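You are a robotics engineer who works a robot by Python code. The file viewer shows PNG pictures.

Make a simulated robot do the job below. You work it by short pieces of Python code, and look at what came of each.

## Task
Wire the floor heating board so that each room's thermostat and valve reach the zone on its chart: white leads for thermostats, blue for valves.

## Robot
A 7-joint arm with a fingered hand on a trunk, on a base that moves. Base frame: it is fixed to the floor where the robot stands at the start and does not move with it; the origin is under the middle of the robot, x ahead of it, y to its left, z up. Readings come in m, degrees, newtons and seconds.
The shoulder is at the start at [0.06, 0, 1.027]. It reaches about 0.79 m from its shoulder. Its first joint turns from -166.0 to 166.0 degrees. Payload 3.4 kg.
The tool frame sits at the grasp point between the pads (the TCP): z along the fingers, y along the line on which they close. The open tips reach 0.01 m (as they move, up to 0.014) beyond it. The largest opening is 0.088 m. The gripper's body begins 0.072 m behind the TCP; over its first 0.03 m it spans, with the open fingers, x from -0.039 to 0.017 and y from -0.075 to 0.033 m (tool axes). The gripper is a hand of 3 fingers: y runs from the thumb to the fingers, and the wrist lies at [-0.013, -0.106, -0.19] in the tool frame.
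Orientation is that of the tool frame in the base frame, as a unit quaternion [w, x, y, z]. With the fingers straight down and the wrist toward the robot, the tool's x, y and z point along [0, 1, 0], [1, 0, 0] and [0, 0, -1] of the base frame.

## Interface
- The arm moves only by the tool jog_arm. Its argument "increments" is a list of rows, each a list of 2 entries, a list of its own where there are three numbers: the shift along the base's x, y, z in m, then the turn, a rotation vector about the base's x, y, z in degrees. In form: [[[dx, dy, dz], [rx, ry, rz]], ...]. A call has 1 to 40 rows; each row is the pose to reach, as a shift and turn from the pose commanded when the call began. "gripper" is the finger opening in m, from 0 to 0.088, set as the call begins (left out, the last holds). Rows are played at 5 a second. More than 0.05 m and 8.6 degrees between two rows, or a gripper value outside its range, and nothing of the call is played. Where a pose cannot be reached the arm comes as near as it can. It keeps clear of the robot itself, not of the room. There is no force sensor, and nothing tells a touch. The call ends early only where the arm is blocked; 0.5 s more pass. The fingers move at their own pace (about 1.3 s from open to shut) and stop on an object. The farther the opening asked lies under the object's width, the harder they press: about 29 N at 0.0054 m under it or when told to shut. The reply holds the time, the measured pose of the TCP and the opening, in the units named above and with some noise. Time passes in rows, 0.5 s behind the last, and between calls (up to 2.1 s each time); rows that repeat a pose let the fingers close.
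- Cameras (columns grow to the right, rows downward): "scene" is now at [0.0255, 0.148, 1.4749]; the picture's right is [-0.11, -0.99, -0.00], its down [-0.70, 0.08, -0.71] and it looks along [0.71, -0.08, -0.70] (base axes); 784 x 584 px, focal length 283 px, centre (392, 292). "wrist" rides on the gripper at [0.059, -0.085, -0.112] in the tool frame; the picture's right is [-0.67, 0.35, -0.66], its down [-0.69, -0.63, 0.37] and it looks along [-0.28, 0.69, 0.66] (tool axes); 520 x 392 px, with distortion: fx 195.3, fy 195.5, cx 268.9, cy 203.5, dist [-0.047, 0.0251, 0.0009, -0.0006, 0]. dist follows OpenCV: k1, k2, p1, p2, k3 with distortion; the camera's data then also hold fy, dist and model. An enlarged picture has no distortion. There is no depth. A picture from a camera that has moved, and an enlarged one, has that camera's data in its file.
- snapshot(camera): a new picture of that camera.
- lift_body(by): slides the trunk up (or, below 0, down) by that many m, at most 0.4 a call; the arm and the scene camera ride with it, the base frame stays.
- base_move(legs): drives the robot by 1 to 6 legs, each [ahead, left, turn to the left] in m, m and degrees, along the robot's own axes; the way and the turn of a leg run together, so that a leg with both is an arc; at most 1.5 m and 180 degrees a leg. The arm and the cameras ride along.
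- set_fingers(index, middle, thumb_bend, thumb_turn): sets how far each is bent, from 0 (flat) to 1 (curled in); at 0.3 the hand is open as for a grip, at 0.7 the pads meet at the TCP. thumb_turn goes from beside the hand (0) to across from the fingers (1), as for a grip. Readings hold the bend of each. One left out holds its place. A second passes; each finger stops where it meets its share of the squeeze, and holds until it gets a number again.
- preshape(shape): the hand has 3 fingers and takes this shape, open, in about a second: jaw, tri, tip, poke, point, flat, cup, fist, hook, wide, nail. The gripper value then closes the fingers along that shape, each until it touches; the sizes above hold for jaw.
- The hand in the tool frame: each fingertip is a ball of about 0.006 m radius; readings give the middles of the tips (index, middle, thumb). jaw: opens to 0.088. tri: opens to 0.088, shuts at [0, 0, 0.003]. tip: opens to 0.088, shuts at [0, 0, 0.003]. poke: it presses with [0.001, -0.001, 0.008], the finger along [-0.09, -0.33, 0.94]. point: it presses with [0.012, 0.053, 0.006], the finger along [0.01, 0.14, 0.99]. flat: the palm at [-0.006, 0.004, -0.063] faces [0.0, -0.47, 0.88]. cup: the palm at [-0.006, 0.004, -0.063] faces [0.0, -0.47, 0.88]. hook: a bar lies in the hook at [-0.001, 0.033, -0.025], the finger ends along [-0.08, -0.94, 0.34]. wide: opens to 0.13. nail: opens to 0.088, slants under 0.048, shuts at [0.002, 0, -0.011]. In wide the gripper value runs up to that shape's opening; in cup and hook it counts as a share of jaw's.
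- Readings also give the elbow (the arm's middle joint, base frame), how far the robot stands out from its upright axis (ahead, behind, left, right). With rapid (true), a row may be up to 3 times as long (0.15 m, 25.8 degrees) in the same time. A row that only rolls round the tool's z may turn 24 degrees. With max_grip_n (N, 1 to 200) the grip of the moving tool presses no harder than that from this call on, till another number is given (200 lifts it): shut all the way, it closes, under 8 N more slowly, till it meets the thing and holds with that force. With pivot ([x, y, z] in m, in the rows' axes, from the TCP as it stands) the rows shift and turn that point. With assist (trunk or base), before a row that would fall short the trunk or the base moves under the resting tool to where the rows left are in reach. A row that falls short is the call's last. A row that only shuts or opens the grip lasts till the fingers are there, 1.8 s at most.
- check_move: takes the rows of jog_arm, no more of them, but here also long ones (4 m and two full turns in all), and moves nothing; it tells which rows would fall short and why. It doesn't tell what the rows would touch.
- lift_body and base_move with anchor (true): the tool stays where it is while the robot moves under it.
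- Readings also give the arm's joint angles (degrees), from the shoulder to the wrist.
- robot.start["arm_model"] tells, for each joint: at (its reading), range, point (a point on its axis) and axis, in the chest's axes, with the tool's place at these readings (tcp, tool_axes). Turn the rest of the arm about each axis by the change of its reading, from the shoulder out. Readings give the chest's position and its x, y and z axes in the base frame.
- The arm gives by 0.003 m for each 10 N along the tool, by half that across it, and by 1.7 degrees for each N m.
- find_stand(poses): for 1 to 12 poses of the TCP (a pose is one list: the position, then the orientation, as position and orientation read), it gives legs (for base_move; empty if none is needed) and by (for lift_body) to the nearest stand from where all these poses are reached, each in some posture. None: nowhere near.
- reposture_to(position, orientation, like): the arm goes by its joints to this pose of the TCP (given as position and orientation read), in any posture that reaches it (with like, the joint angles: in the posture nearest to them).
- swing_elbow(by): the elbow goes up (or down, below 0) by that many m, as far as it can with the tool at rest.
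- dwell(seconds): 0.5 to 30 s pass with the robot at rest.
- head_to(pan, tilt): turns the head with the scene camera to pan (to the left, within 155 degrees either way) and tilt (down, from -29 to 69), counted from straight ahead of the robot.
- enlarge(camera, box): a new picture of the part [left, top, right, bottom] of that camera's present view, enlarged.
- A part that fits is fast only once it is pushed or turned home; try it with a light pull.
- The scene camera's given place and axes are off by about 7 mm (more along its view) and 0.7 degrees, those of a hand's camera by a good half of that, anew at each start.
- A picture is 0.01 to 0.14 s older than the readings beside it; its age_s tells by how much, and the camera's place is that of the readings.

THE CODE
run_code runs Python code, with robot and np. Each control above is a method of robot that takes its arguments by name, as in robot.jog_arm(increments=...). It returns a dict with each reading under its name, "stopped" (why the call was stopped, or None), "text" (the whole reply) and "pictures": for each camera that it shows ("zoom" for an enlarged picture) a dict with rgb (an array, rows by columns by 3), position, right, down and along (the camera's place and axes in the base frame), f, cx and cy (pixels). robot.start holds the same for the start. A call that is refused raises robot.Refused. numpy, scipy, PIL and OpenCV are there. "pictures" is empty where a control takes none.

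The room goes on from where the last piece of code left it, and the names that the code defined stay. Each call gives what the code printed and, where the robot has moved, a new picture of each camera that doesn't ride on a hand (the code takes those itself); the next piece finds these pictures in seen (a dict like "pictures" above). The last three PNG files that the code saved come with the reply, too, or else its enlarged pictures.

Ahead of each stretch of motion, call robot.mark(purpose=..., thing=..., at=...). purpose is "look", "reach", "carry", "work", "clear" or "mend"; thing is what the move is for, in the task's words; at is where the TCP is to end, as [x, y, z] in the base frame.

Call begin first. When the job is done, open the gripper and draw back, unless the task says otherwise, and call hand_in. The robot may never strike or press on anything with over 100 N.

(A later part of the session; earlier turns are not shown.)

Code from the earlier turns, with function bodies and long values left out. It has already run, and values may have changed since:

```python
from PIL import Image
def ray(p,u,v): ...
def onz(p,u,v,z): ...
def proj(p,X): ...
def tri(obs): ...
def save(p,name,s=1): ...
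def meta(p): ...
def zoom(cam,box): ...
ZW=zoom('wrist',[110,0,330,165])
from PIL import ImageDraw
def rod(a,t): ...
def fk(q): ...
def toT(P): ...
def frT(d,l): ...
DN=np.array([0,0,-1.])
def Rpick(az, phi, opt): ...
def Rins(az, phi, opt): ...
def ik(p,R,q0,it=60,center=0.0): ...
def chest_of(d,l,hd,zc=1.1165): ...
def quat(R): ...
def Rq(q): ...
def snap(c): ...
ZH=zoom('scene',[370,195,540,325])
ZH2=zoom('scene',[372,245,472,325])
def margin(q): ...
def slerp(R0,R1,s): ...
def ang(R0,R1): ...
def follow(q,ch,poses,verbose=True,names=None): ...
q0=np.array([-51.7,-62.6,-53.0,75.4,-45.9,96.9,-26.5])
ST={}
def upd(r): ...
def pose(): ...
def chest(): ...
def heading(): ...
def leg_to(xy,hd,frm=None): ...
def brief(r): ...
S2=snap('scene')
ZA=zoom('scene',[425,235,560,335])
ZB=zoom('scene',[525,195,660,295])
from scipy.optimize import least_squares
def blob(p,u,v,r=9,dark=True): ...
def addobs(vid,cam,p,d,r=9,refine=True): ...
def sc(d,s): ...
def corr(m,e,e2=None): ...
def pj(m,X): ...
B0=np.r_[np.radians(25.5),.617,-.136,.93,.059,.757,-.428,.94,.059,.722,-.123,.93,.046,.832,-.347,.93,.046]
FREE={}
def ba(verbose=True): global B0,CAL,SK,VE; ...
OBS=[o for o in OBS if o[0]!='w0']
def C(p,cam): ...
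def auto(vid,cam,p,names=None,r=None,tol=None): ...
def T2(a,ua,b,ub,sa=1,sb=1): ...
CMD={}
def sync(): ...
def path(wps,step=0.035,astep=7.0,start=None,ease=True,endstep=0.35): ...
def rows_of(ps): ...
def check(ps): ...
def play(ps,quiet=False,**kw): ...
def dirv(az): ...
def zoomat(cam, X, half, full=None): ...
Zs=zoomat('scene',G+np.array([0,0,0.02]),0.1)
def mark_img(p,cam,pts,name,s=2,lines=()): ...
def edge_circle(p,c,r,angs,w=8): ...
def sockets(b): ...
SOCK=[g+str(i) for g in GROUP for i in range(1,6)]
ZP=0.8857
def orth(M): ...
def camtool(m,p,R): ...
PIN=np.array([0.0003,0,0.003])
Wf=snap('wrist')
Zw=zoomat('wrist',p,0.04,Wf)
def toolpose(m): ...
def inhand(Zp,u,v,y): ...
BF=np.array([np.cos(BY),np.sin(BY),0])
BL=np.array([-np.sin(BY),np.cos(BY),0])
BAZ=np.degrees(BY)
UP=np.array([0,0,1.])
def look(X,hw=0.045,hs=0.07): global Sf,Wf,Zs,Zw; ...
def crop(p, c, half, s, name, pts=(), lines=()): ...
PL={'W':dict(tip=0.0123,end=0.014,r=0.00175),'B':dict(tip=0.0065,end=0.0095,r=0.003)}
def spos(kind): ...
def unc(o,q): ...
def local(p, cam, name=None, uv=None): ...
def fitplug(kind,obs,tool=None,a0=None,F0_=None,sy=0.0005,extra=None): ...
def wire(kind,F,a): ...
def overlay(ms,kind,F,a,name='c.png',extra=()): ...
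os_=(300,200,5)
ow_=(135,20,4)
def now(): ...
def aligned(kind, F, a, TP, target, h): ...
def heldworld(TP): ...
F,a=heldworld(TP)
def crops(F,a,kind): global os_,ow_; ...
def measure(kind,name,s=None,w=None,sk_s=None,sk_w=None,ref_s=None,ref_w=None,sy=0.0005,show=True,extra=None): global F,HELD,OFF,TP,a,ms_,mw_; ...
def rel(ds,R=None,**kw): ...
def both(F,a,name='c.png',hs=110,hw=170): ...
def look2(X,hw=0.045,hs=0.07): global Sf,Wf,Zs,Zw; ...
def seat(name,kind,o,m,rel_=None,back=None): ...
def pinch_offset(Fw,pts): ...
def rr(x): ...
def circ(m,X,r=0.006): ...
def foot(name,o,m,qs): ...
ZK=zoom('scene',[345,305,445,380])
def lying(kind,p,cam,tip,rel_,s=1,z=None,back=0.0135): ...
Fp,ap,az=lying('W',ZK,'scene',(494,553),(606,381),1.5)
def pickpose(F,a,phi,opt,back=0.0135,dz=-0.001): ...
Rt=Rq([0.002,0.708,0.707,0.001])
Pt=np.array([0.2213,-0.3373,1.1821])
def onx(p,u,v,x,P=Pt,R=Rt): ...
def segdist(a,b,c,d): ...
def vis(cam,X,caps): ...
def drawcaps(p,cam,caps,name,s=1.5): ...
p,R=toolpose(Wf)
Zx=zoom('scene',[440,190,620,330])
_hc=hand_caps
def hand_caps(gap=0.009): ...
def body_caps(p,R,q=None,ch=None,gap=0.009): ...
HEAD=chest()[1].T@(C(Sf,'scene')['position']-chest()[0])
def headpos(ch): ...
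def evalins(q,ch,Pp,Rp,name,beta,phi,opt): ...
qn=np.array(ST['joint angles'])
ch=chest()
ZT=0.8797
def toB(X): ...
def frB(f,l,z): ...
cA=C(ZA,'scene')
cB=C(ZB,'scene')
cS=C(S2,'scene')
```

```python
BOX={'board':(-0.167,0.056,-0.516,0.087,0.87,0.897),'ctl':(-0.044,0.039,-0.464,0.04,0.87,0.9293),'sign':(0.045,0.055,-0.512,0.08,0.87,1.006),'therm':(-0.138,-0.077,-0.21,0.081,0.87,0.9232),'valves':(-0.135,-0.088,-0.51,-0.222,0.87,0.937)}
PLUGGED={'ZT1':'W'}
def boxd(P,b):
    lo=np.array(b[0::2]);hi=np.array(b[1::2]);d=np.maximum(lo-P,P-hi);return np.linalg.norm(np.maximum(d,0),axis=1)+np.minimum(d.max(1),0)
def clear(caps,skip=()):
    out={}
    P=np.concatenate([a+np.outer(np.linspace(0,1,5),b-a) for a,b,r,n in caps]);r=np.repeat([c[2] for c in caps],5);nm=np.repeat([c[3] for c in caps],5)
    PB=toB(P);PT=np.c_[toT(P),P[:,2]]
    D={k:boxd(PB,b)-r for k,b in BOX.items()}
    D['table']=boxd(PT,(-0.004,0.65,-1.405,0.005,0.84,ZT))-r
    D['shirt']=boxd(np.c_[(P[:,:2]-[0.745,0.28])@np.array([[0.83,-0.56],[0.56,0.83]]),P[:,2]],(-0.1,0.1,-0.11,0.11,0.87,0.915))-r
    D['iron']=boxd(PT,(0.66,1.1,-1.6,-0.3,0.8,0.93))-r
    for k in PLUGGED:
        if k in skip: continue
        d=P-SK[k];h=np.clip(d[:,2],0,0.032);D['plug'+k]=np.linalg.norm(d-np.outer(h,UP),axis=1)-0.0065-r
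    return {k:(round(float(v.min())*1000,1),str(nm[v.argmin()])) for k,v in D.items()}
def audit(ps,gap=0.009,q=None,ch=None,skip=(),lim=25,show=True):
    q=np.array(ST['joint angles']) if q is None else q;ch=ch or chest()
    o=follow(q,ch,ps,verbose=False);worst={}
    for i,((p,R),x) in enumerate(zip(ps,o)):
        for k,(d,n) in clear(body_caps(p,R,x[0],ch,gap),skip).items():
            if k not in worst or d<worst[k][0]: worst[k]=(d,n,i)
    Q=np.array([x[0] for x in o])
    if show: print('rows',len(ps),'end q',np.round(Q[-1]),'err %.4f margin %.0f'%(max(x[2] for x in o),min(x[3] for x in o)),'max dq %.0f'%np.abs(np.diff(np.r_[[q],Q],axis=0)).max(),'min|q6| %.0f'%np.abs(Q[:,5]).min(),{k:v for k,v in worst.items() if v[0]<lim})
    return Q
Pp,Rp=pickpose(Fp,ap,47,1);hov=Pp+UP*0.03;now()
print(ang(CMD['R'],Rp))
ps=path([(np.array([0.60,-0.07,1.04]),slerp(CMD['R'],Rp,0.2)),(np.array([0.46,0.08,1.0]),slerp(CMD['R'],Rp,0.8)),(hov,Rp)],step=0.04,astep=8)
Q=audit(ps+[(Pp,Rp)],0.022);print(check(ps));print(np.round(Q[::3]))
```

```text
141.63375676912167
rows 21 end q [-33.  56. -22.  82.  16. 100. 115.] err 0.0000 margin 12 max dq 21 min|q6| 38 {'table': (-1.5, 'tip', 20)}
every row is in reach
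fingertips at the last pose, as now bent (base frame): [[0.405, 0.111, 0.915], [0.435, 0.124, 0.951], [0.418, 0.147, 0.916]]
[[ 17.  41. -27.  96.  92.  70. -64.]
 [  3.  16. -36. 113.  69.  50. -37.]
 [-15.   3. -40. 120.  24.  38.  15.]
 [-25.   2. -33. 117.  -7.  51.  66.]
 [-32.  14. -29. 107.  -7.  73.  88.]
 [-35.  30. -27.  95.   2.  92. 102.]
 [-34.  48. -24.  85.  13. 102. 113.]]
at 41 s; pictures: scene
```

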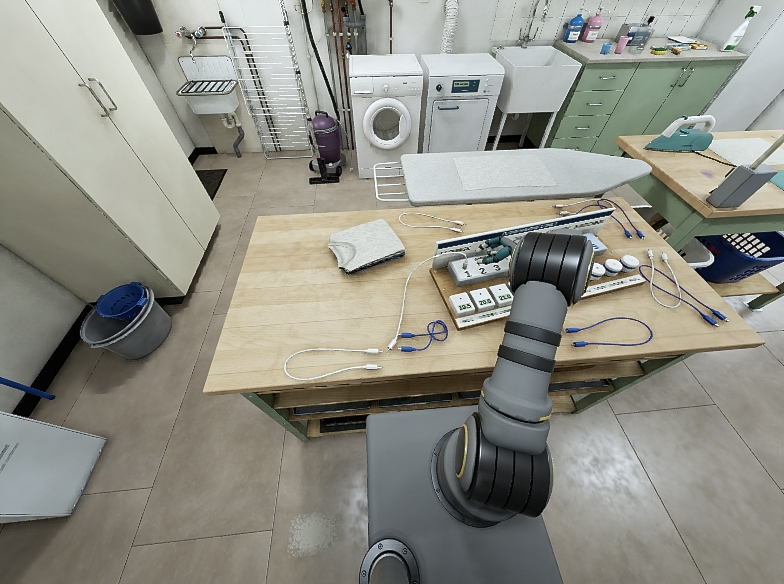

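```python
robot.mark(purpose='reach',thing='white lead for the LOUNGE thermostat, second plug',at=list(map(float,Pp)))
r=play(ps,gripper=0.021);print(r['fingertips'])
def hoverlook(kind,Fp,ap):
    global Wf,Zw,ow_
    Wf=snap('wrist');Zw=zoomat('wrist',Fp-0.012*ap+UP*0.008,0.045,Wf);m=C(Zw,'wrist')
    ow_=crop(Zw,(260,196),196,2,'a.png',lines=[[pj(m,X) for X in L] for L in wire(kind,Fp,ap)])[0]
hoverlook('W',Fp,ap)
Zq=zoomat('wrist',Fp,0.2,Wf);save(Zq,'b.png',1.5)
```

```text
t 45.5 rows 20 stop None pos [0.4149 0.1295 0.9166] err mm [ 1.3  0.4 -0.5] deg 0.4 gap 0.0198 q [-36.2, 53.8, -27.6, 82.6, 18.0, 104.4, 112.8]
[[-0.0002, 0.0159, 0.0032], [-0.0068, -0.0024, -0.0389], [-0.0002, -0.0169, 0.0021]]
at 46 s; pictures: scene, a.png, b.png
```

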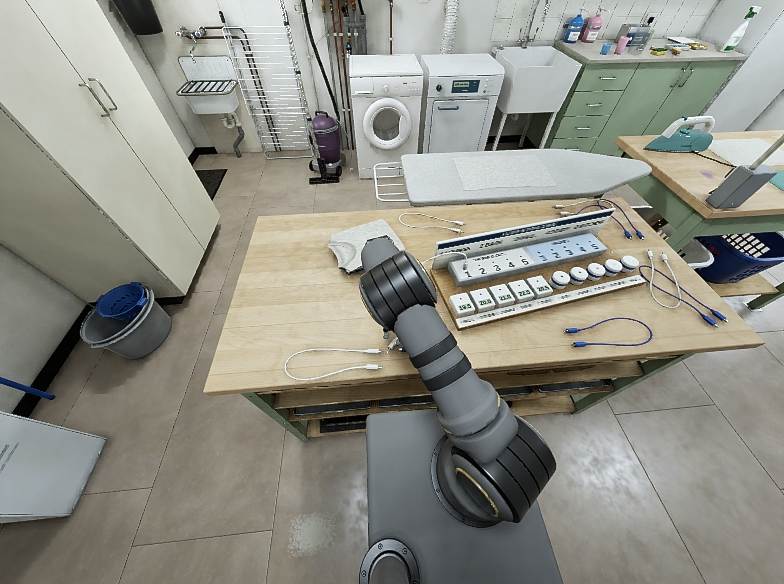

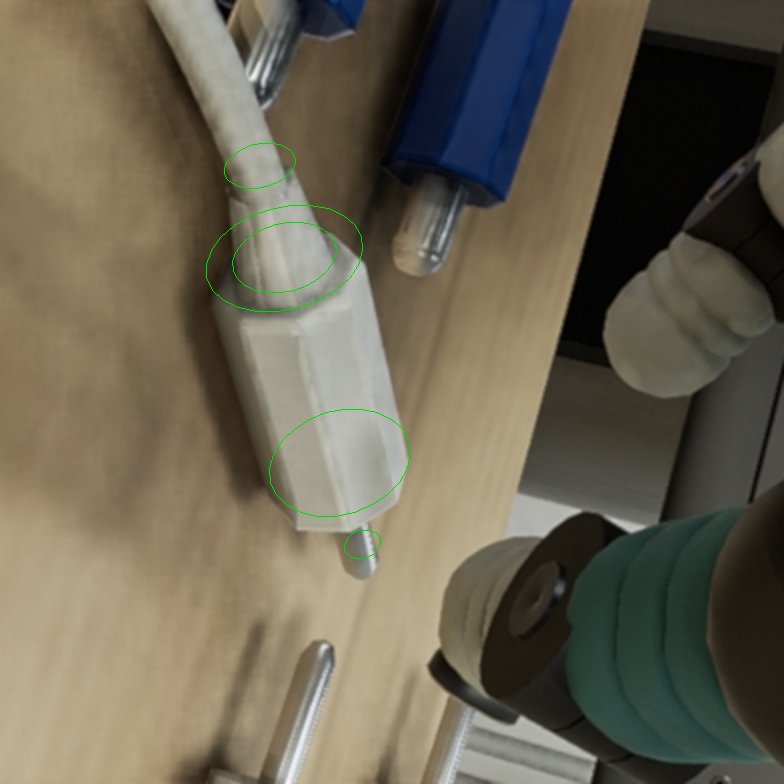

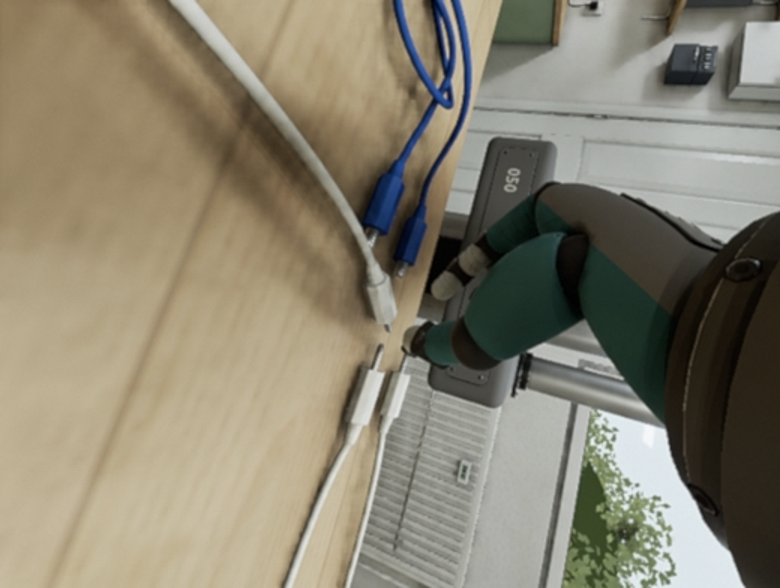

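```python
addobs('s6','scene',ZK,sc(dict(p2_tip=(494,553),p2_rel=(606,381),W1a_tip=(450,541),B1b_tip=(631,513)),1.5),refine=False)
addobs('w6','wrist',Zw,{k:unc(ow_,v) for k,v in dict(p2_tip=(361,562),p2_rel=(261,181),W1a_tip=(320,656),B1b_tip=(420,248)).items()},refine=False)
ba();print({k:FREE[k] for k in['p2_tip','p2_rel','W1a_tip','B1b_tip','W2a_tip','W2a_rel']})
def refine(kind,tip,rel_,Fp,ap,sz=0.0008):
    # plug on the table from the wrist picture, with the head's estimate as a prior; result in the frame of the wrist camera's reading
    m=C(Zw,'wrist');S=spos(kind);az0=np.arctan2(ap[1],ap[0])
    def res(x):
        F=x[:3];a=np.array([np.cos(x[3]),np.sin(x[3]),0]);out=[]
        for n,q in(('tip',tip),('rel',rel_)):
            if q is not None: X=F+S[n]*a;out+=list((pj(m,X)-unc(ow_,q))*((X-m['position'])@m['along'])/m['f']/0.0002)
        return np.r_[out,(F-Fp)[:2]/0.0012,(F[2]-ZP)/sz,(x[3]-az0)/0.03]
    s=least_squares(res,np.r_[Fp,az0],x_scale=[1e-3]*3+[.03]);F=s.x[:3];a=np.array([np.cos(s.x[3]),np.sin(s.x[3]),0])
    print('shift mm',(F-Fp)*1000,'daz %.1f'%np.degrees(s.x[3]-az0),'res',np.round(s.fun,1));return F,a
Fp,ap,az=lying('W',ZK,'scene',(494,553),(606,381),1.5)
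F2,a2=refine('W',(361,562),(261,181),Fp,ap)
```

```text
cal {'scene': array([-0.0001,  0.0029,  0.0034, -0.0064, -0.0002, -0.0067]), 'wrist': array([ 0.0025,  0.0066, -0.0026, -0.0022,  0.009 ,  0.0049])} 
sd [0.0012 0.0017 0.0009 0.0021 0.0015 0.0011 0.0005 0.0006 0.0007 0.0013 0.0013 0.001 ]
board
26.11079413130827
[[ 0.6144 -0.1355  0.9227  0.0591]
 [ 0.7362 -0.4108  0.9367  0.0592]
 [ 0.7116 -0.1179  0.9289  0.0461]
 [ 0.8205 -0.3393  0.9286  0.0461]]
sd
[0.0007 0.0004 0.0005 0.0001]
s0 n 15 rms 0.14 max 0.3 [ 0.0005  0.0537 -0.0263 -0.067   0.1494  0.0817]
s1 n 5 rms 0.17 max 0.3 [ 0.0787  0.1381  0.0127 -0.6625  0.3571 -0.2594]
s2 n 27 rms 0.31 max 1.8 [ 0.0833 -0.0743  0.0244  0.1947 -0.0357  0.0853]
s5 n 5 rms 0.07 max 0.1 [-0.0262 -0.0714 -0.0022  0.2299 -0.0798 -0.0794]
s6 n 4 rms 0.39 max 1.0 [-0.1461 -0.0278 -0.0042  0.084  -0.4096  0.125 ]
w0 n 18 rms 0.16 max 0.4 [-0.2712 -0.0787 -0.1087  0.4477 -0.6833 -0.355 ]
w2 n 24 rms 0.15 max 0.3 [ 0.4755 -0.0158  0.1178 -0.2213  1.1741  0.331 ]
w3 n 7 rms 0.15 max 0.3 [-0.0977 -0.0118 -0.0755 -0.2081 -0.093   0.1207]
w3t n 1 rms 0.10 max 0.1 [ 0.2011  0.4141 -0.0117 -0.1695  0.1143 -0.0092]
w4 n 1 rms 0.10 max 0.1 [-0.1456  0.3282 -0.0204 -0.127  -0.0743 -0.0075]
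w5 n 2 rms 0.22 max 0.3 [ 0.0025 -0.3067  0.0309  0.1695 -0.0053 -0.0318]
w6 n 4 rms 0.13 max 0.3 [ 0.0209 -0.1295  0.06    0.1441  0.0382 -0.004 ]
{'p2_tip': array([0.3878, 0.1396, 0.8862]), 'p2_rel': array([0.433 , 0.1229, 0.8863]), 'W1a_tip': array([0.3887, 0.1493, 0.8864]), 'B1b_tip': array([0.4024, 0.1124, 0.8862]), 'W2a_tip': array([0.5072, 0.2142, 0.8857]), 'W2a_rel': array([0.5014, 0.2621, 0.8857])}
len 0.0480 (model 0.0483) az 160.1 face [0.3994 0.1349 0.8857] table [ 0.0645 -0.4331]
shift mm [-0.624   0.4322  0.327 ] daz -0.6 res [ 0.1 -0.  -0.2 -0.1 -0.5  0.4  0.4 -0.3]
at 46 s; pictures: none, as the robot has not moved
```

```python
ZP=0.886;BY=B0[0]
Pp,Rp=pickpose(F2,a2,47,1,back=0.015,dz=-0.0012);Pp=Pp-0.002*Rp[:,1]
now();r=play(path([(Pp+UP*0.014,Rp),(Pp,Rp)],step=0.015,endstep=0.25))
r=rel([(0,0,0)]*4,gripper=0.0,max_grip_n=22);print(r['fingertips'])
def inlook(name='a.png'):
    global Wf,Zw,ow_
    Wf=snap('wrist');p,R=toolpose(Wf);Zw=zoomat('wrist',p,0.035,Wf);m=C(Zw,'wrist')
    ow_=crop(Zw,(260,196),196,2,name,pts=[pj(m,p+R@PIN)])[0]
inlook()
```

```text
t 46.7 rows 4 stop None pos [0.4161 0.1288 0.8888] err mm [ 0.8 -2.6  1.6] deg 0.4 gap 0.0198 q [-34.8, 57.8, -26.7, 80.9, 19.3, 102.0, 112.3]
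t 48.1 rows 4 stop None pos [0.4159 0.1283 0.8893] err mm [ 0.6 -3.1  2.1] deg 0.4 gap 0.0047 q [-34.8, 57.8, -26.7, 80.9, 19.3, 102.1, 112.3]
[[-0.0004, 0.0096, 0.0035], [-0.0076, -0.0027, -0.0433], [0.0002, -0.0088, 0.0017]]
at 48 s; pictures: scene, a.png
```

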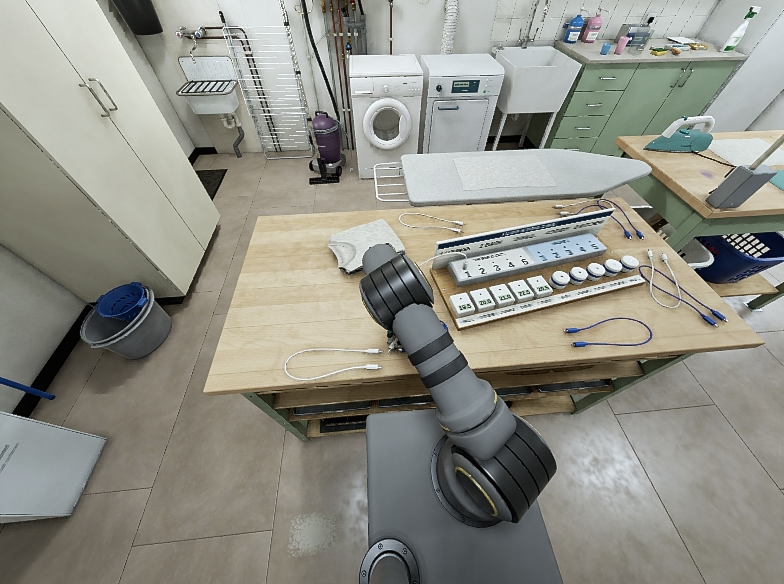

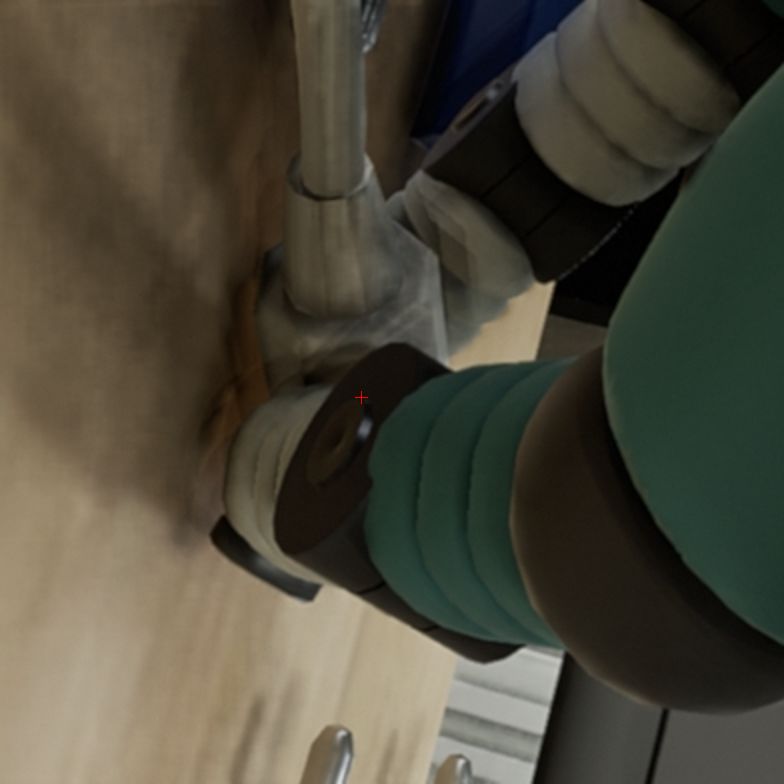

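```python
e1=inhand(Zw,*unc(ow_,(331,173)),0.0004);e2=inhand(Zw,*unc(ow_,(346,280)),0.0004);d=(e2-e1)/np.linalg.norm(e2-e1);print(e1,e2,np.linalg.norm(e2-e1),d,'off',np.linalg.norm(np.cross(PIN-e2,d)),(PIN-e2)@d)
Ri=Rins(BAZ+70,49,1);Ph=SK['T3']+UP*0.038-Ri@PIN
p0,R0=now()
ps=path([(p0+UP*0.035,R0),(frB(-0.19,0.12,1.0),slerp(R0,Ri,0.45)),(Ph+UP*0.03-BF*0.01+BL*0.02,slerp(R0,Ri,0.93)),(Ph,Ri)],step=0.035,astep=7.5)
Q=audit(ps);print(check(ps))
robot.mark(purpose='carry',thing='white lead, second plug to the LOUNGE thermostat',at=list(map(float,Ph)))
r=play(ps);print(r['fingertips'])
def sight(name,h=0.01):
    look2(SK[name]+UP*(h+0.015));crops(SK[name]+UP*(h+0.014),DN,'W');save(zoomat('scene',SK[name]+UP*0.03,0.25,Sf),'c.png')
sight('T3')
```

```text
[ 0.0159  0.0004 -0.011 ] [ 0.0087  0.0004 -0.0044] 0.009715140141148562 [-0.7394  0.      0.6733] off 0.00042616704505713345 0.011223347393977885
rows 21 end q [ -83.  -71. -110.   96.   -7.   40.  -24.] err 0.0000 margin 12 max dq 19 min|q6| 27 {'table': (18.9, 'tip', 0)}
every row is in reach
fingertips at the last pose, as now bent (base frame): [[0.625, -0.134, 0.96], [0.617, -0.176, 0.986], [0.606, -0.137, 0.961]]
t 53.9 rows 21 stop None pos [ 0.6174 -0.1391  0.9626] err mm [ 2.7 -1.1  0.1] deg 0.4 gap 0.0054 q [-82.4, -75.2, -107.1, 95.1, -14.0, 41.1, -18.7]
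[[-0.0004, 0.0096, 0.0035], [-0.008, -0.0025, -0.0491], [0.0013, -0.0098, 0.0039]]
at 54 s; pictures: scene, a.png, b.png, c.png
```

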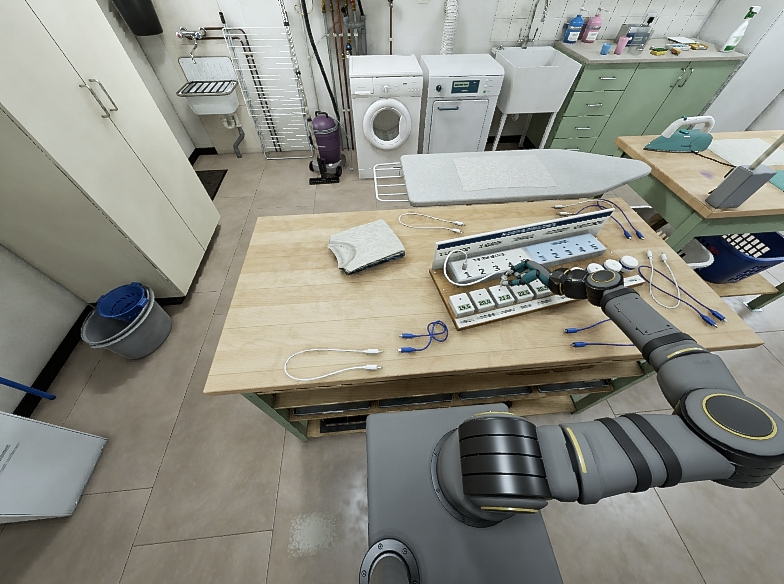

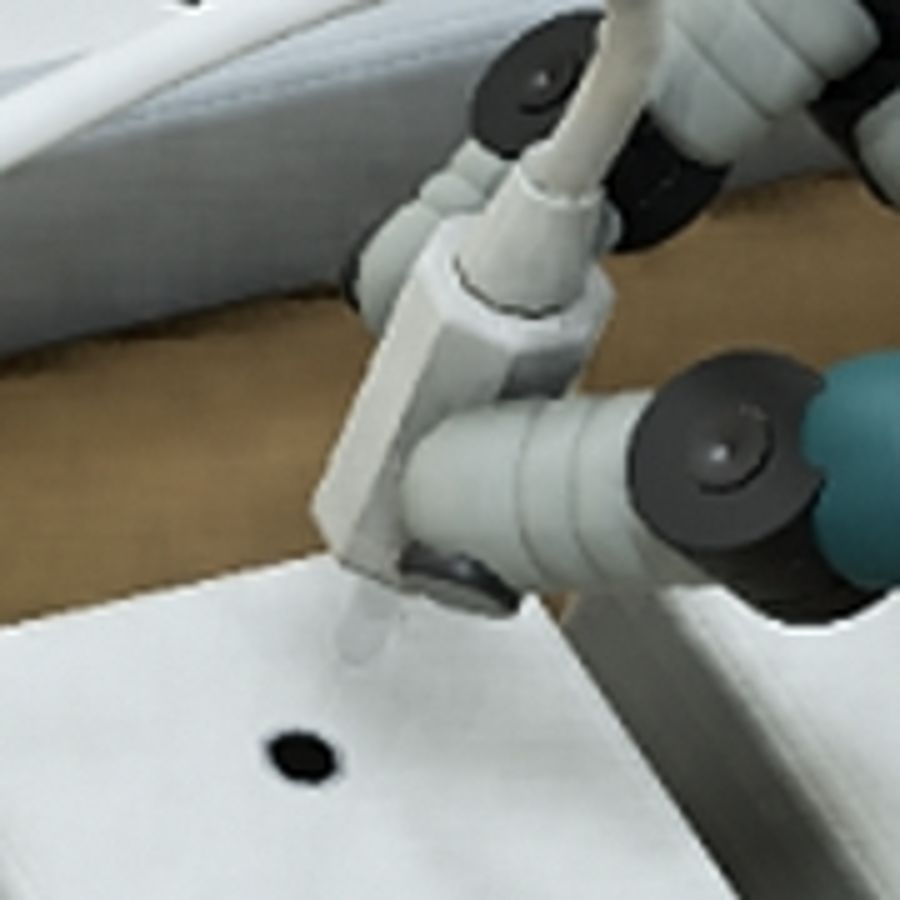

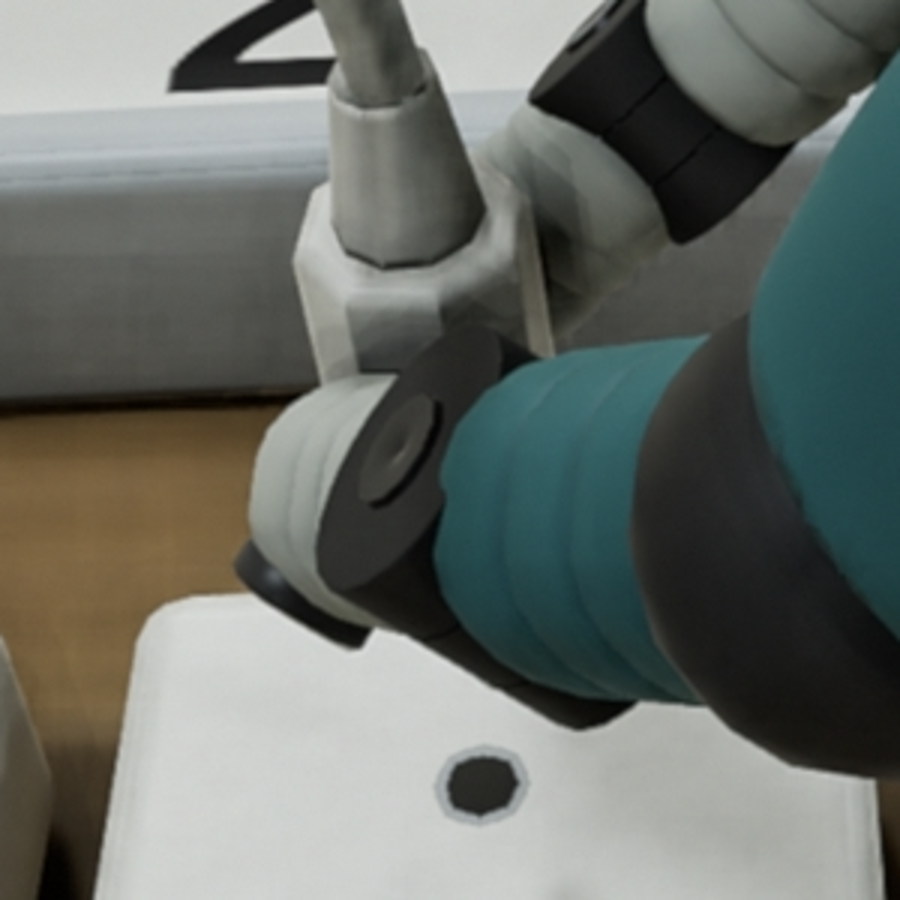

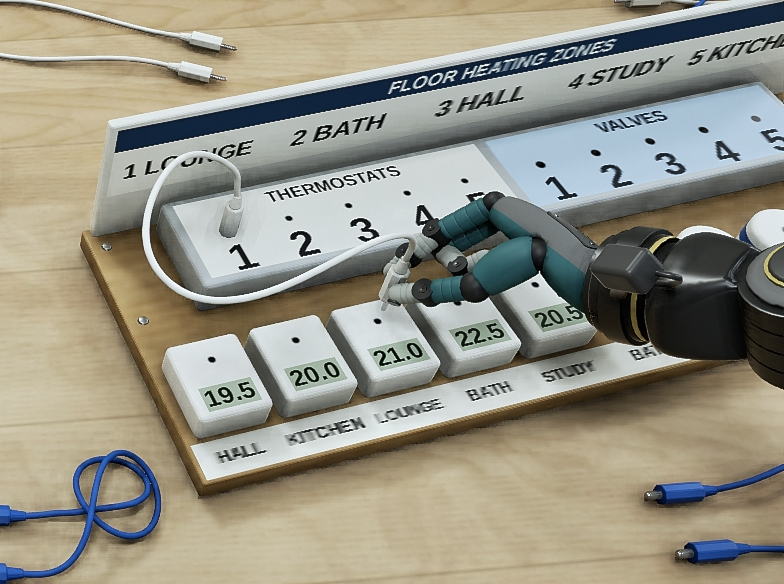

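```python
measure('W','T3',s=dict(tip=(360,641),rel=(566,176),back=(527,270)),w=dict(rel=(380,83),back=(408,220)),sk_w=(482,785))
NV=[7]
def logview(name,sk_w=None,scene=True):
    v=NV[0];NV[0]+=1
    if sk_w is not None: OBS.append((f'w{v}','wrist',meta(Zw),name,*unc(ow_,sk_w)))
    if scene: auto(f's{v}','scene',Zs,[name],tol=5)
logview('T3',(482,785))
```

```text
scene socket shift mm [0.0035 0.3005]
wrist socket shift mm [-1.843  -0.1496]
res [ 0.1  0.3  1.4 -0.4 -0.1  1.1 -0.4 -0.5 -0.7  0.4  3.1  0.4 -0.2] sd mm [0.26 0.15 0.24] deg [0.4 0.3]
face in tool [-0.0103  0.0012  0.0141] axis in tool [-0.7683 -0.0144  0.64  ] phi 50.2 pinch behind face 0.0149
pin end - socket mm [ 2.026  -0.8568  8.8531] axis [-0.0086 -0.0202 -0.9998]
at 54 s; pictures: c.png
```

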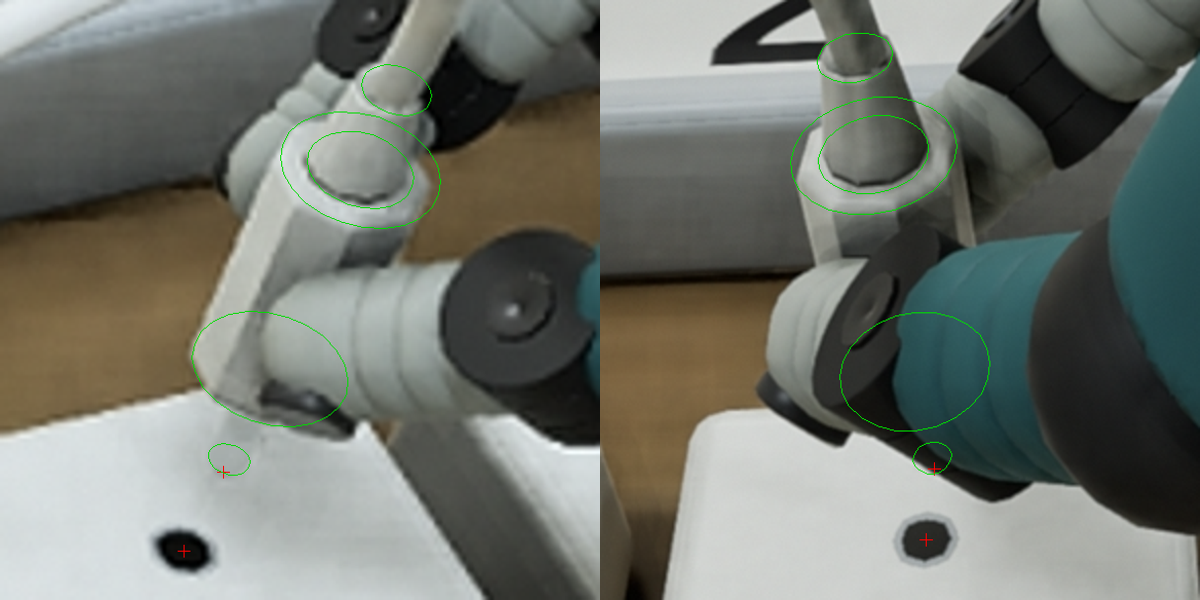

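```python
measure('W','T3',s=dict(tip=(360,641),rel=(566,176),back=(527,270)),w=dict(rel=(380,83),back=(408,220)),sk_w=(482,785),sy=0.0012,show=False)
def insert(kind,name,over=0.0,short=0.0,**kw):
    E=F+PL[kind]['end']*a-SK[name];h=E[2];L=PL[kind]['end'];d=-E*[1,1,0]
    zh=CMD['R'][:,2]*[1,1,0];zh/=np.linalg.norm(zh)
    ds=[d*0.7-UP*min(0.003,h*0.35),d-UP*(h-0.002),d-UP*(h+0.001),d-UP*(h+0.005),d-UP*(h+min(0.009,L-short-0.001)),d-UP*(h+L-short)]
    if kind=='B': ds.pop(4)
    if over: ds+=[d-UP*(h+L+over*k)+zh*0.22*over*k for k in (0.4,0.75,1.0,1.0)]
    pb=np.array(ST['position']);r=rel(ds,**kw);print('moved mm',(np.array(r['position'])-pb)*1000,'asked',ds[-1]*1000,r['fingertips'])
robot.mark(purpose='work',thing='white lead, second plug into the LOUNGE thermostat',at=list(map(float,SK['T3']+[0,0,0.016])))
insert('W','T3',short=0.003,gripper=0.0,max_grip_n=200)
look2(SK['T3']+UP*0.02);both(SK['T3']+UP*0.003,DN)
```

```text
scene socket shift mm [0.0035 0.3005]
wrist socket shift mm [-1.843  -0.1496]
res [ 0.1 -0.1  0.7 -0.5 -0.6  1.  -0.1 -0.5 -0.1  0.4  1.5  0.4 -0.2] sd mm [0.28 0.15 0.26] deg [0.4 0.3]
face in tool [-0.0105  0.0015  0.0143] axis in tool [-0.7709 -0.0129  0.6368] phi 50.4 pinch behind face 0.0152
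pin end - socket mm [ 2.3719 -0.9553  8.595 ] axis [-0.0067 -0.0241 -0.9997]
t 55.9 rows 6 stop None pos [ 0.6148 -0.1373  0.9445] err mm [ 2.5 -0.3  1.6] deg 0.2 gap 0.005 q [-84.0, -72.4, -112.4, 95.6, -5.5, 39.2, -26.3]
moved mm [ -2.6   1.8 -18.1] asked [ -2.3719   0.9553 -19.595 ] [[0.0011, 0.0097, 0.0038], [-0.008, -0.0025, -0.0491], [0.0016, -0.0092, 0.0014]]
at 56 s; pictures: scene, c.png
```

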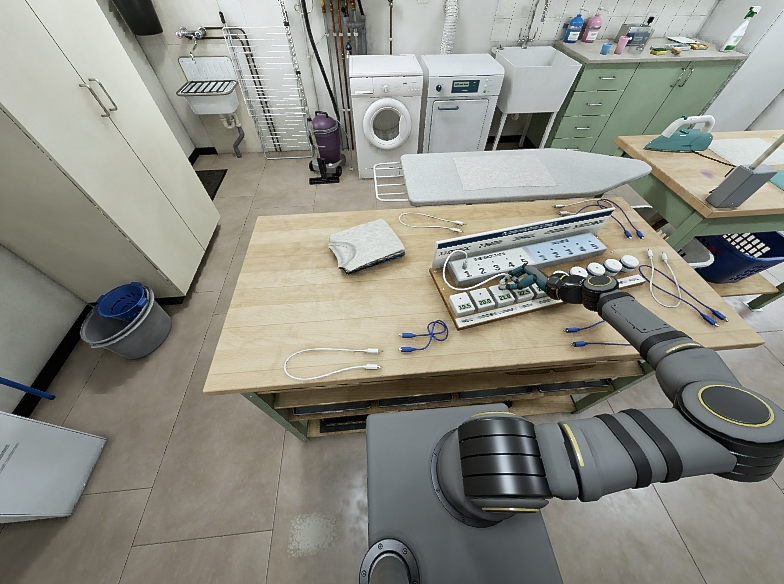

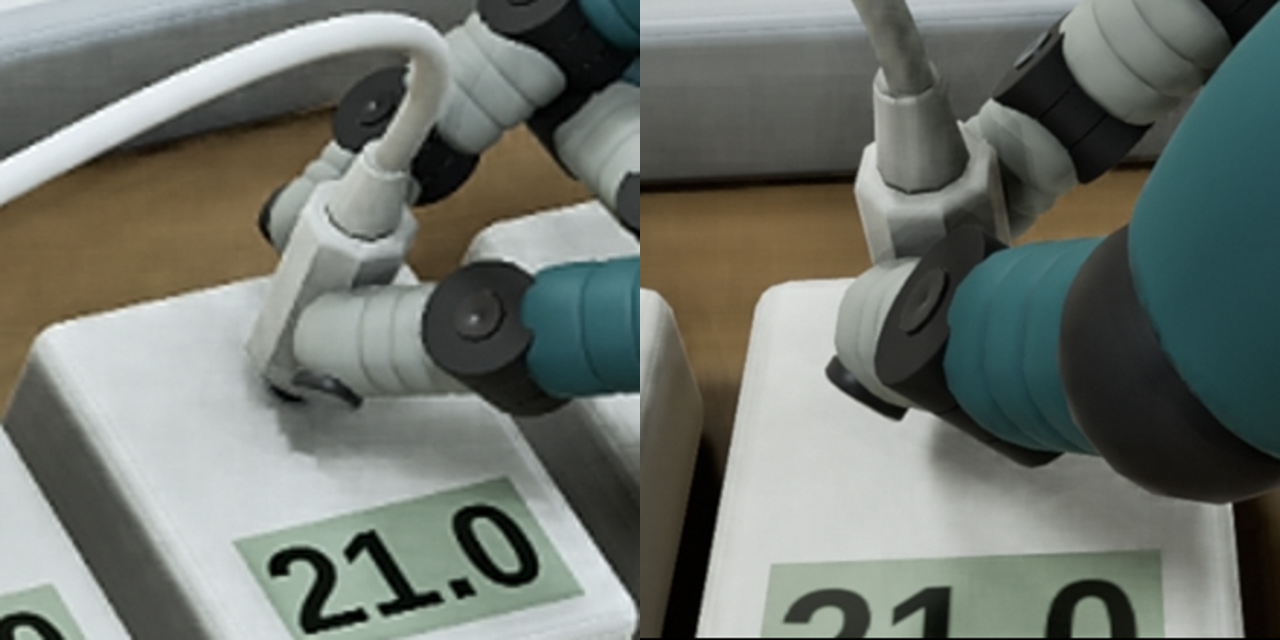

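```python
zh=CMD['R'][:,2]*[1,1,0];zh/=np.linalg.norm(zh)
pb=np.array(ST['position'])
r=rel([-UP*s+zh*0.2*max(0,s-0.002) for s in (0.003,0.006,0.009,0.012,0.012)]);print((np.array(r['position'])-pb)*1000,r['fingertips'])
look2(SK['T3']+UP*0.02);both(SK['T3']+UP*0.003,DN);crops(SK['T3']+UP*0.006,DN,'W')
```

```text
t 57.1 rows 5 stop None pos [ 0.6124 -0.1373  0.9374] err mm [ 0.3 -2.3  6.5] deg 0.5 gap 0.0047 q [-84.1, -73.6, -112.9, 95.5, -5.8, 38.5, -27.1]
[-2.4  0.  -7.1] [[0.0011, 0.0101, 0.0045], [-0.008, -0.0025, -0.0491], [0.0021, -0.0093, 0.0017]]
at 57 s; pictures: scene, c.png, a.png, b.png
```

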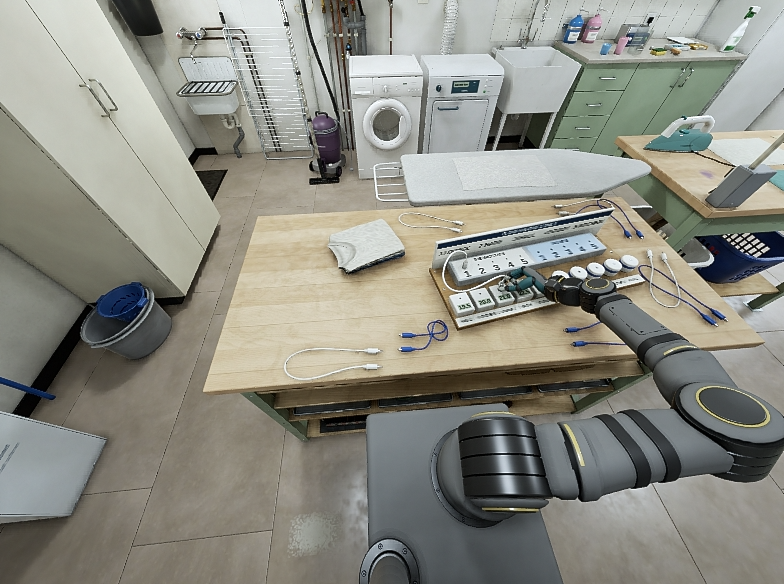

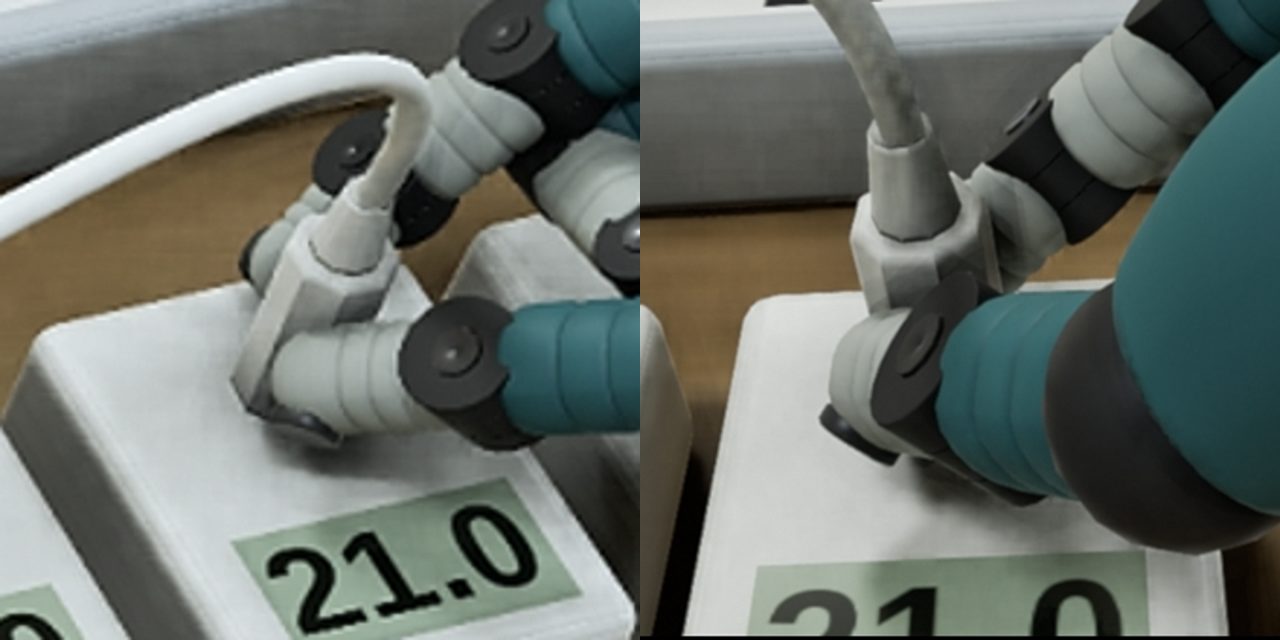

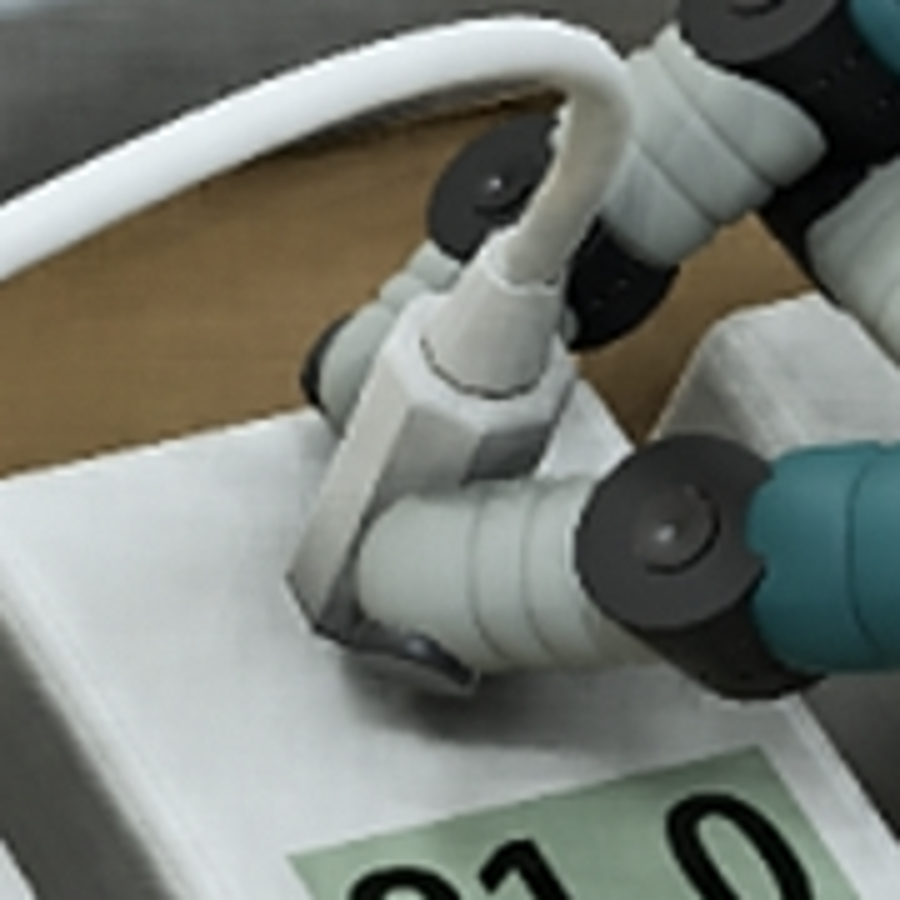

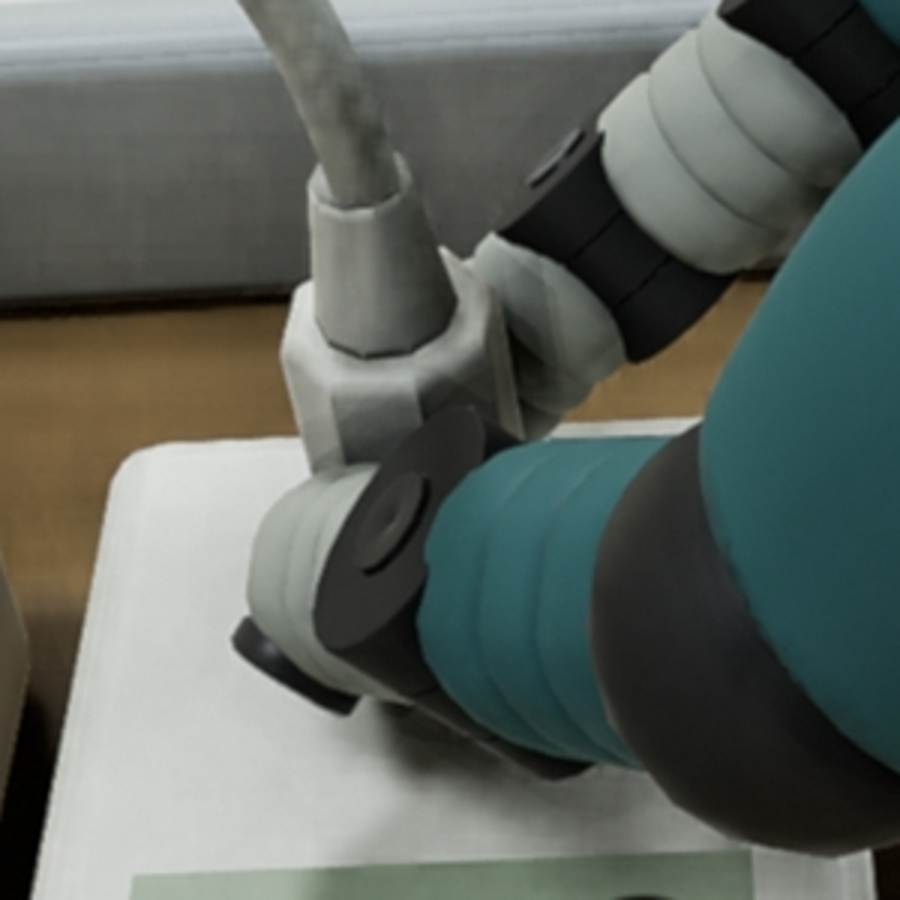

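```python
ms_=local(Zs,'scene','T2');seat('T3','W',os_,ms_,(527,262),(489,353));foot('T3',os_,ms_,[(287,578),(315,632)])
overlay([ms_],'W',SK['T3'],DN)
```

```text
scene socket shift mm [0.0098 0.2567]
T3 face above socket mm [('rel', np.float64(-1.4), array([3.5, 1.7])), ('back', np.float64(-0.71), array([2.4, 1.2]))]
T3 foot mm -0.60 [ 0.3 -0.1 -0.1  0.2]
at 57 s; pictures: c.png
```

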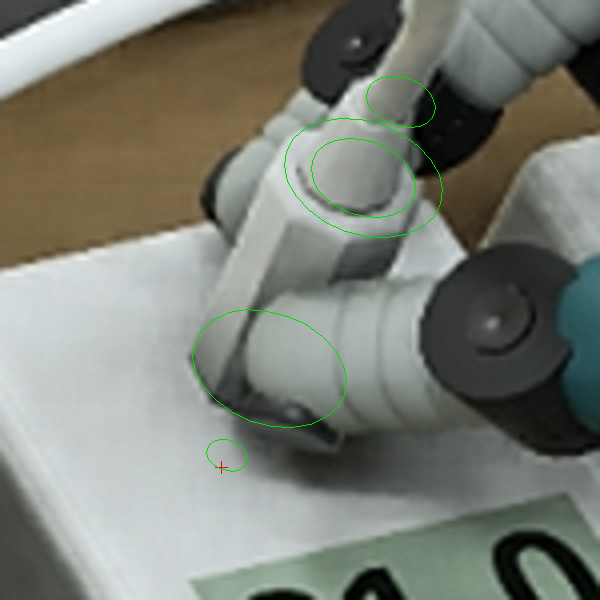

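```python
PLUGGED['T3']='W';ba(False)
keep=dict(PLUGGED);qn=np.array(ST['joint angles']);ch=chest()
for name in ('ZT3','T2'):
  PLUGGED={k:'W' for k in SOCK if k!=name}
  for opt,phi,bs in((1,48,(0,15,30,45,60,70)),(1,42,(15,30,45,60)),(2,45,(-10,10,25,40,55))):
    for b in bs:
        Ri=Rins(BAZ+b,phi,opt);Ph=SK[name]+UP*0.014-Ri@PIN
        o=follow(qn,ch,[(Ph+UP*0.1,Ri),(Ph+UP*0.02,Ri)],verbose=False);qq=o[-1][0]
        c=clear(body_caps(Ph,Ri,qq,ch,0.018));caps=body_caps(Ph+UP*0.02,Ri,qq,ch);h=headpos(ch)
        print(name,opt,phi,b,np.round(qq),'e%.3f'%o[-1][1],{k:v for k,v in c.items() if v[0]<12 and k not in('ctl','therm')},'vis',float(vis(h,SK[name],caps)[0]),float(vis(h,SK[name]+UP*0.008,caps)[0]),float(vis(h,SK[name]+UP*0.055,caps)[0]))
PLUGGED=keep
```

```text
ZT3 1 48 0 [-112.  -47. -123.  115.   43.  -44.   -2.] e0.000 {'plugT4': (11.7, 'palm'), 'plugZT2': (11.7, 'finger'), 'plugZT4': (9.2, 'finger')} vis -24.0 -23.8 -7.9
ZT3 1 48 15 [-106.  -47. -125.  113.   28.  -26.   -1.] e0.000 {'plugZT4': (1.7, 'finger')} vis 10.0 4.4 -3.5
ZT3 1 48 30 [-101.  -52. -123.  107.    9.   -8.    3.] e0.000 {'plugZT4': (-4.5, 'finger')} vis 11.0 5.6 8.9
ZT3 1 48 45 [ -98.  -62. -118.   96.   -1.   10.   -5.] e0.000 {'plugZT4': (-8.7, 'mid')} vis 12.2 6.5 13.7
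ZT3 1 48 60 [-101.  -70. -116.   82.   -4.   31.  -15.] e0.000 {'plugZT4': (-9.7, 'mid'), 'plugZT5': (10.6, 'palm')} vis 12.6 6.9 14.4
ZT3 1 48 70 [-106.  -75. -116.   69.   -4.   45.  -21.] e0.000 {'plugZT4': (-4.5, 'mid'), 'plugZT5': (2.2, 'palm')} vis 13.3 7.8 14.7
ZT3 1 42 15 [-109.  -44. -126.  111.   45.  -25.  -16.] e0.000 {'plugZT4': (1.4, 'finger')} vis 11.2 5.7 4.6
ZT3 1 42 30 [-110.  -43. -133.  106.    7.   -6.   11.] e0.000 {'plugZT4': (-2.5, 'finger')} vis 11.7 6.3 5.3
ZT3 1 42 45 [-102.  -56. -122.   97.   -5.   10.    2.] e0.000 {'plugZT4': (-9.2, 'mid')} vis 12.2 6.5 12.2
ZT3 1 42 60 [-102.  -66. -117.   84.   -8.   29.  -11.] e0.000 {'plugZT4': (-8.2, 'mid')} vis 12.6 6.9 13.2
ZT3 2 45 -10 [-102.  -78. -104.   75.  -20.   54. -135.] e0.000 {'plugZT2': (4.9, 'mid')} vis 6.8 1.4 -7.9
ZT3 2 45 10 [-118.  -83. -105.   46.  -18.   83. -151.] e0.000 {'plugZT2': (10.3, 'mid'), 'plugZT4': (8.7, 'finger')} vis 5.0 -0.4 -2.6
ZT3 2 45 25 [-132.  -83. -109.   22.  -17.  104. -163.] e0.052 {'plugV1': (10.1, 'cam'), 'plugZT4': (0.8, 'finger')} vis 8.0 2.4 -0.2
ZT3 2 45 40 [-132.  -80. -115.   26.  -16.  108. -170.] e0.059 {'plugZT4': (-6.6, 'finger')} vis 10.1 5.2 2.3
ZT3 2 45 55 [-135.  -80. -116.   25.  -19.  109. -170.] e0.117 {'plugZT4': (-6.2, 'finger'), 'plugZV1': (4.2, 'cam')} vis 11.7 6.0 4.9
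T2 1 48 0 [-102.  -32. -114.  144.   38.  -52.   18.] e0.000 {} vis -10.6 -7.2 9.9
T2 1 48 15 [ -87.  -38. -111.  144.   18.  -39.   13.] e0.000 {'plugT3': (11.9, 'finger')} vis 4.7 -0.2 -13.2
T2 1 48 30 [ -76.  -50. -108.  139.    8.  -22.   -2.] e0.000 {'plugT3': (7.5, 'finger')} vis 6.0 1.5 4.0
T2 1 48 45 [ -74.  -58. -108.  130.    3.   -2.  -13.] e0.000 {'plugT3': (0.9, 'mid')} vis 8.5 3.5 14.3
T2 1 48 60 [ -77.  -62. -109.  119.    1.   17.  -22.] e0.000 {'plugT3': (-6.5, 'mid')} vis 9.0 4.1 14.7
T2 1 48 70 [ -81.  -65. -111.  110.   -0.   29.  -26.] e0.000 {'plugT3': (-3.9, 'mid')} vis 9.8 5.1 14.9
T2 1 42 15 [ -96.  -24. -117.  142.   24.  -31.   18.] e0.000 {} vis 5.9 1.1 -1.1
T2 1 42 30 [ -81.  -39. -109.  138.   11.  -20.    2.] e0.000 {'plugT3': (8.2, 'mid')} vis 6.6 1.9 -8.1
T2 1 42 45 [ -77.  -49. -109.  131.    3.   -3.   -9.] e0.000 {'plugT3': (1.5, 'mid')} vis 8.6 3.5 13.1
T2 1 42 60 [ -78.  -56. -109.  120.   -2.   14.  -18.] e0.000 {'plugT3': (-2.7, 'mid')} vis 9.0 4.1 13.6
T2 2 45 -10 [ -77.  -72. -100.  115.  -23.   39. -131.] e0.000 {} vis -2.6 -7.3 -5.0
T2 2 45 10 [ -87.  -75. -102.   99.  -18.   62. -147.] e0.000 {} vis -2.1 -6.1 -0.6
T2 2 45 25 [ -96.  -77. -103.   86.  -19.   78. -155.] e0.000 {'plugT3': (10.0, 'finger')} vis 2.8 -1.9 1.0
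T2 2 45 40 [-106.  -79. -104.   72.  -21.   95. -164.] e0.000 {'plugT3': (4.2, 'finger')} vis 5.8 1.9 3.0
T2 2 45 55 [-117.  -84. -101.   56.  -29.  111. -172.] e0.000 {'plugT3': (2.6, 'finger'), 'plugT5': (6.0, 'cam')} vis 8.2 3.2 5.0
at 57 s; pictures: none, as the robot has not moved
```

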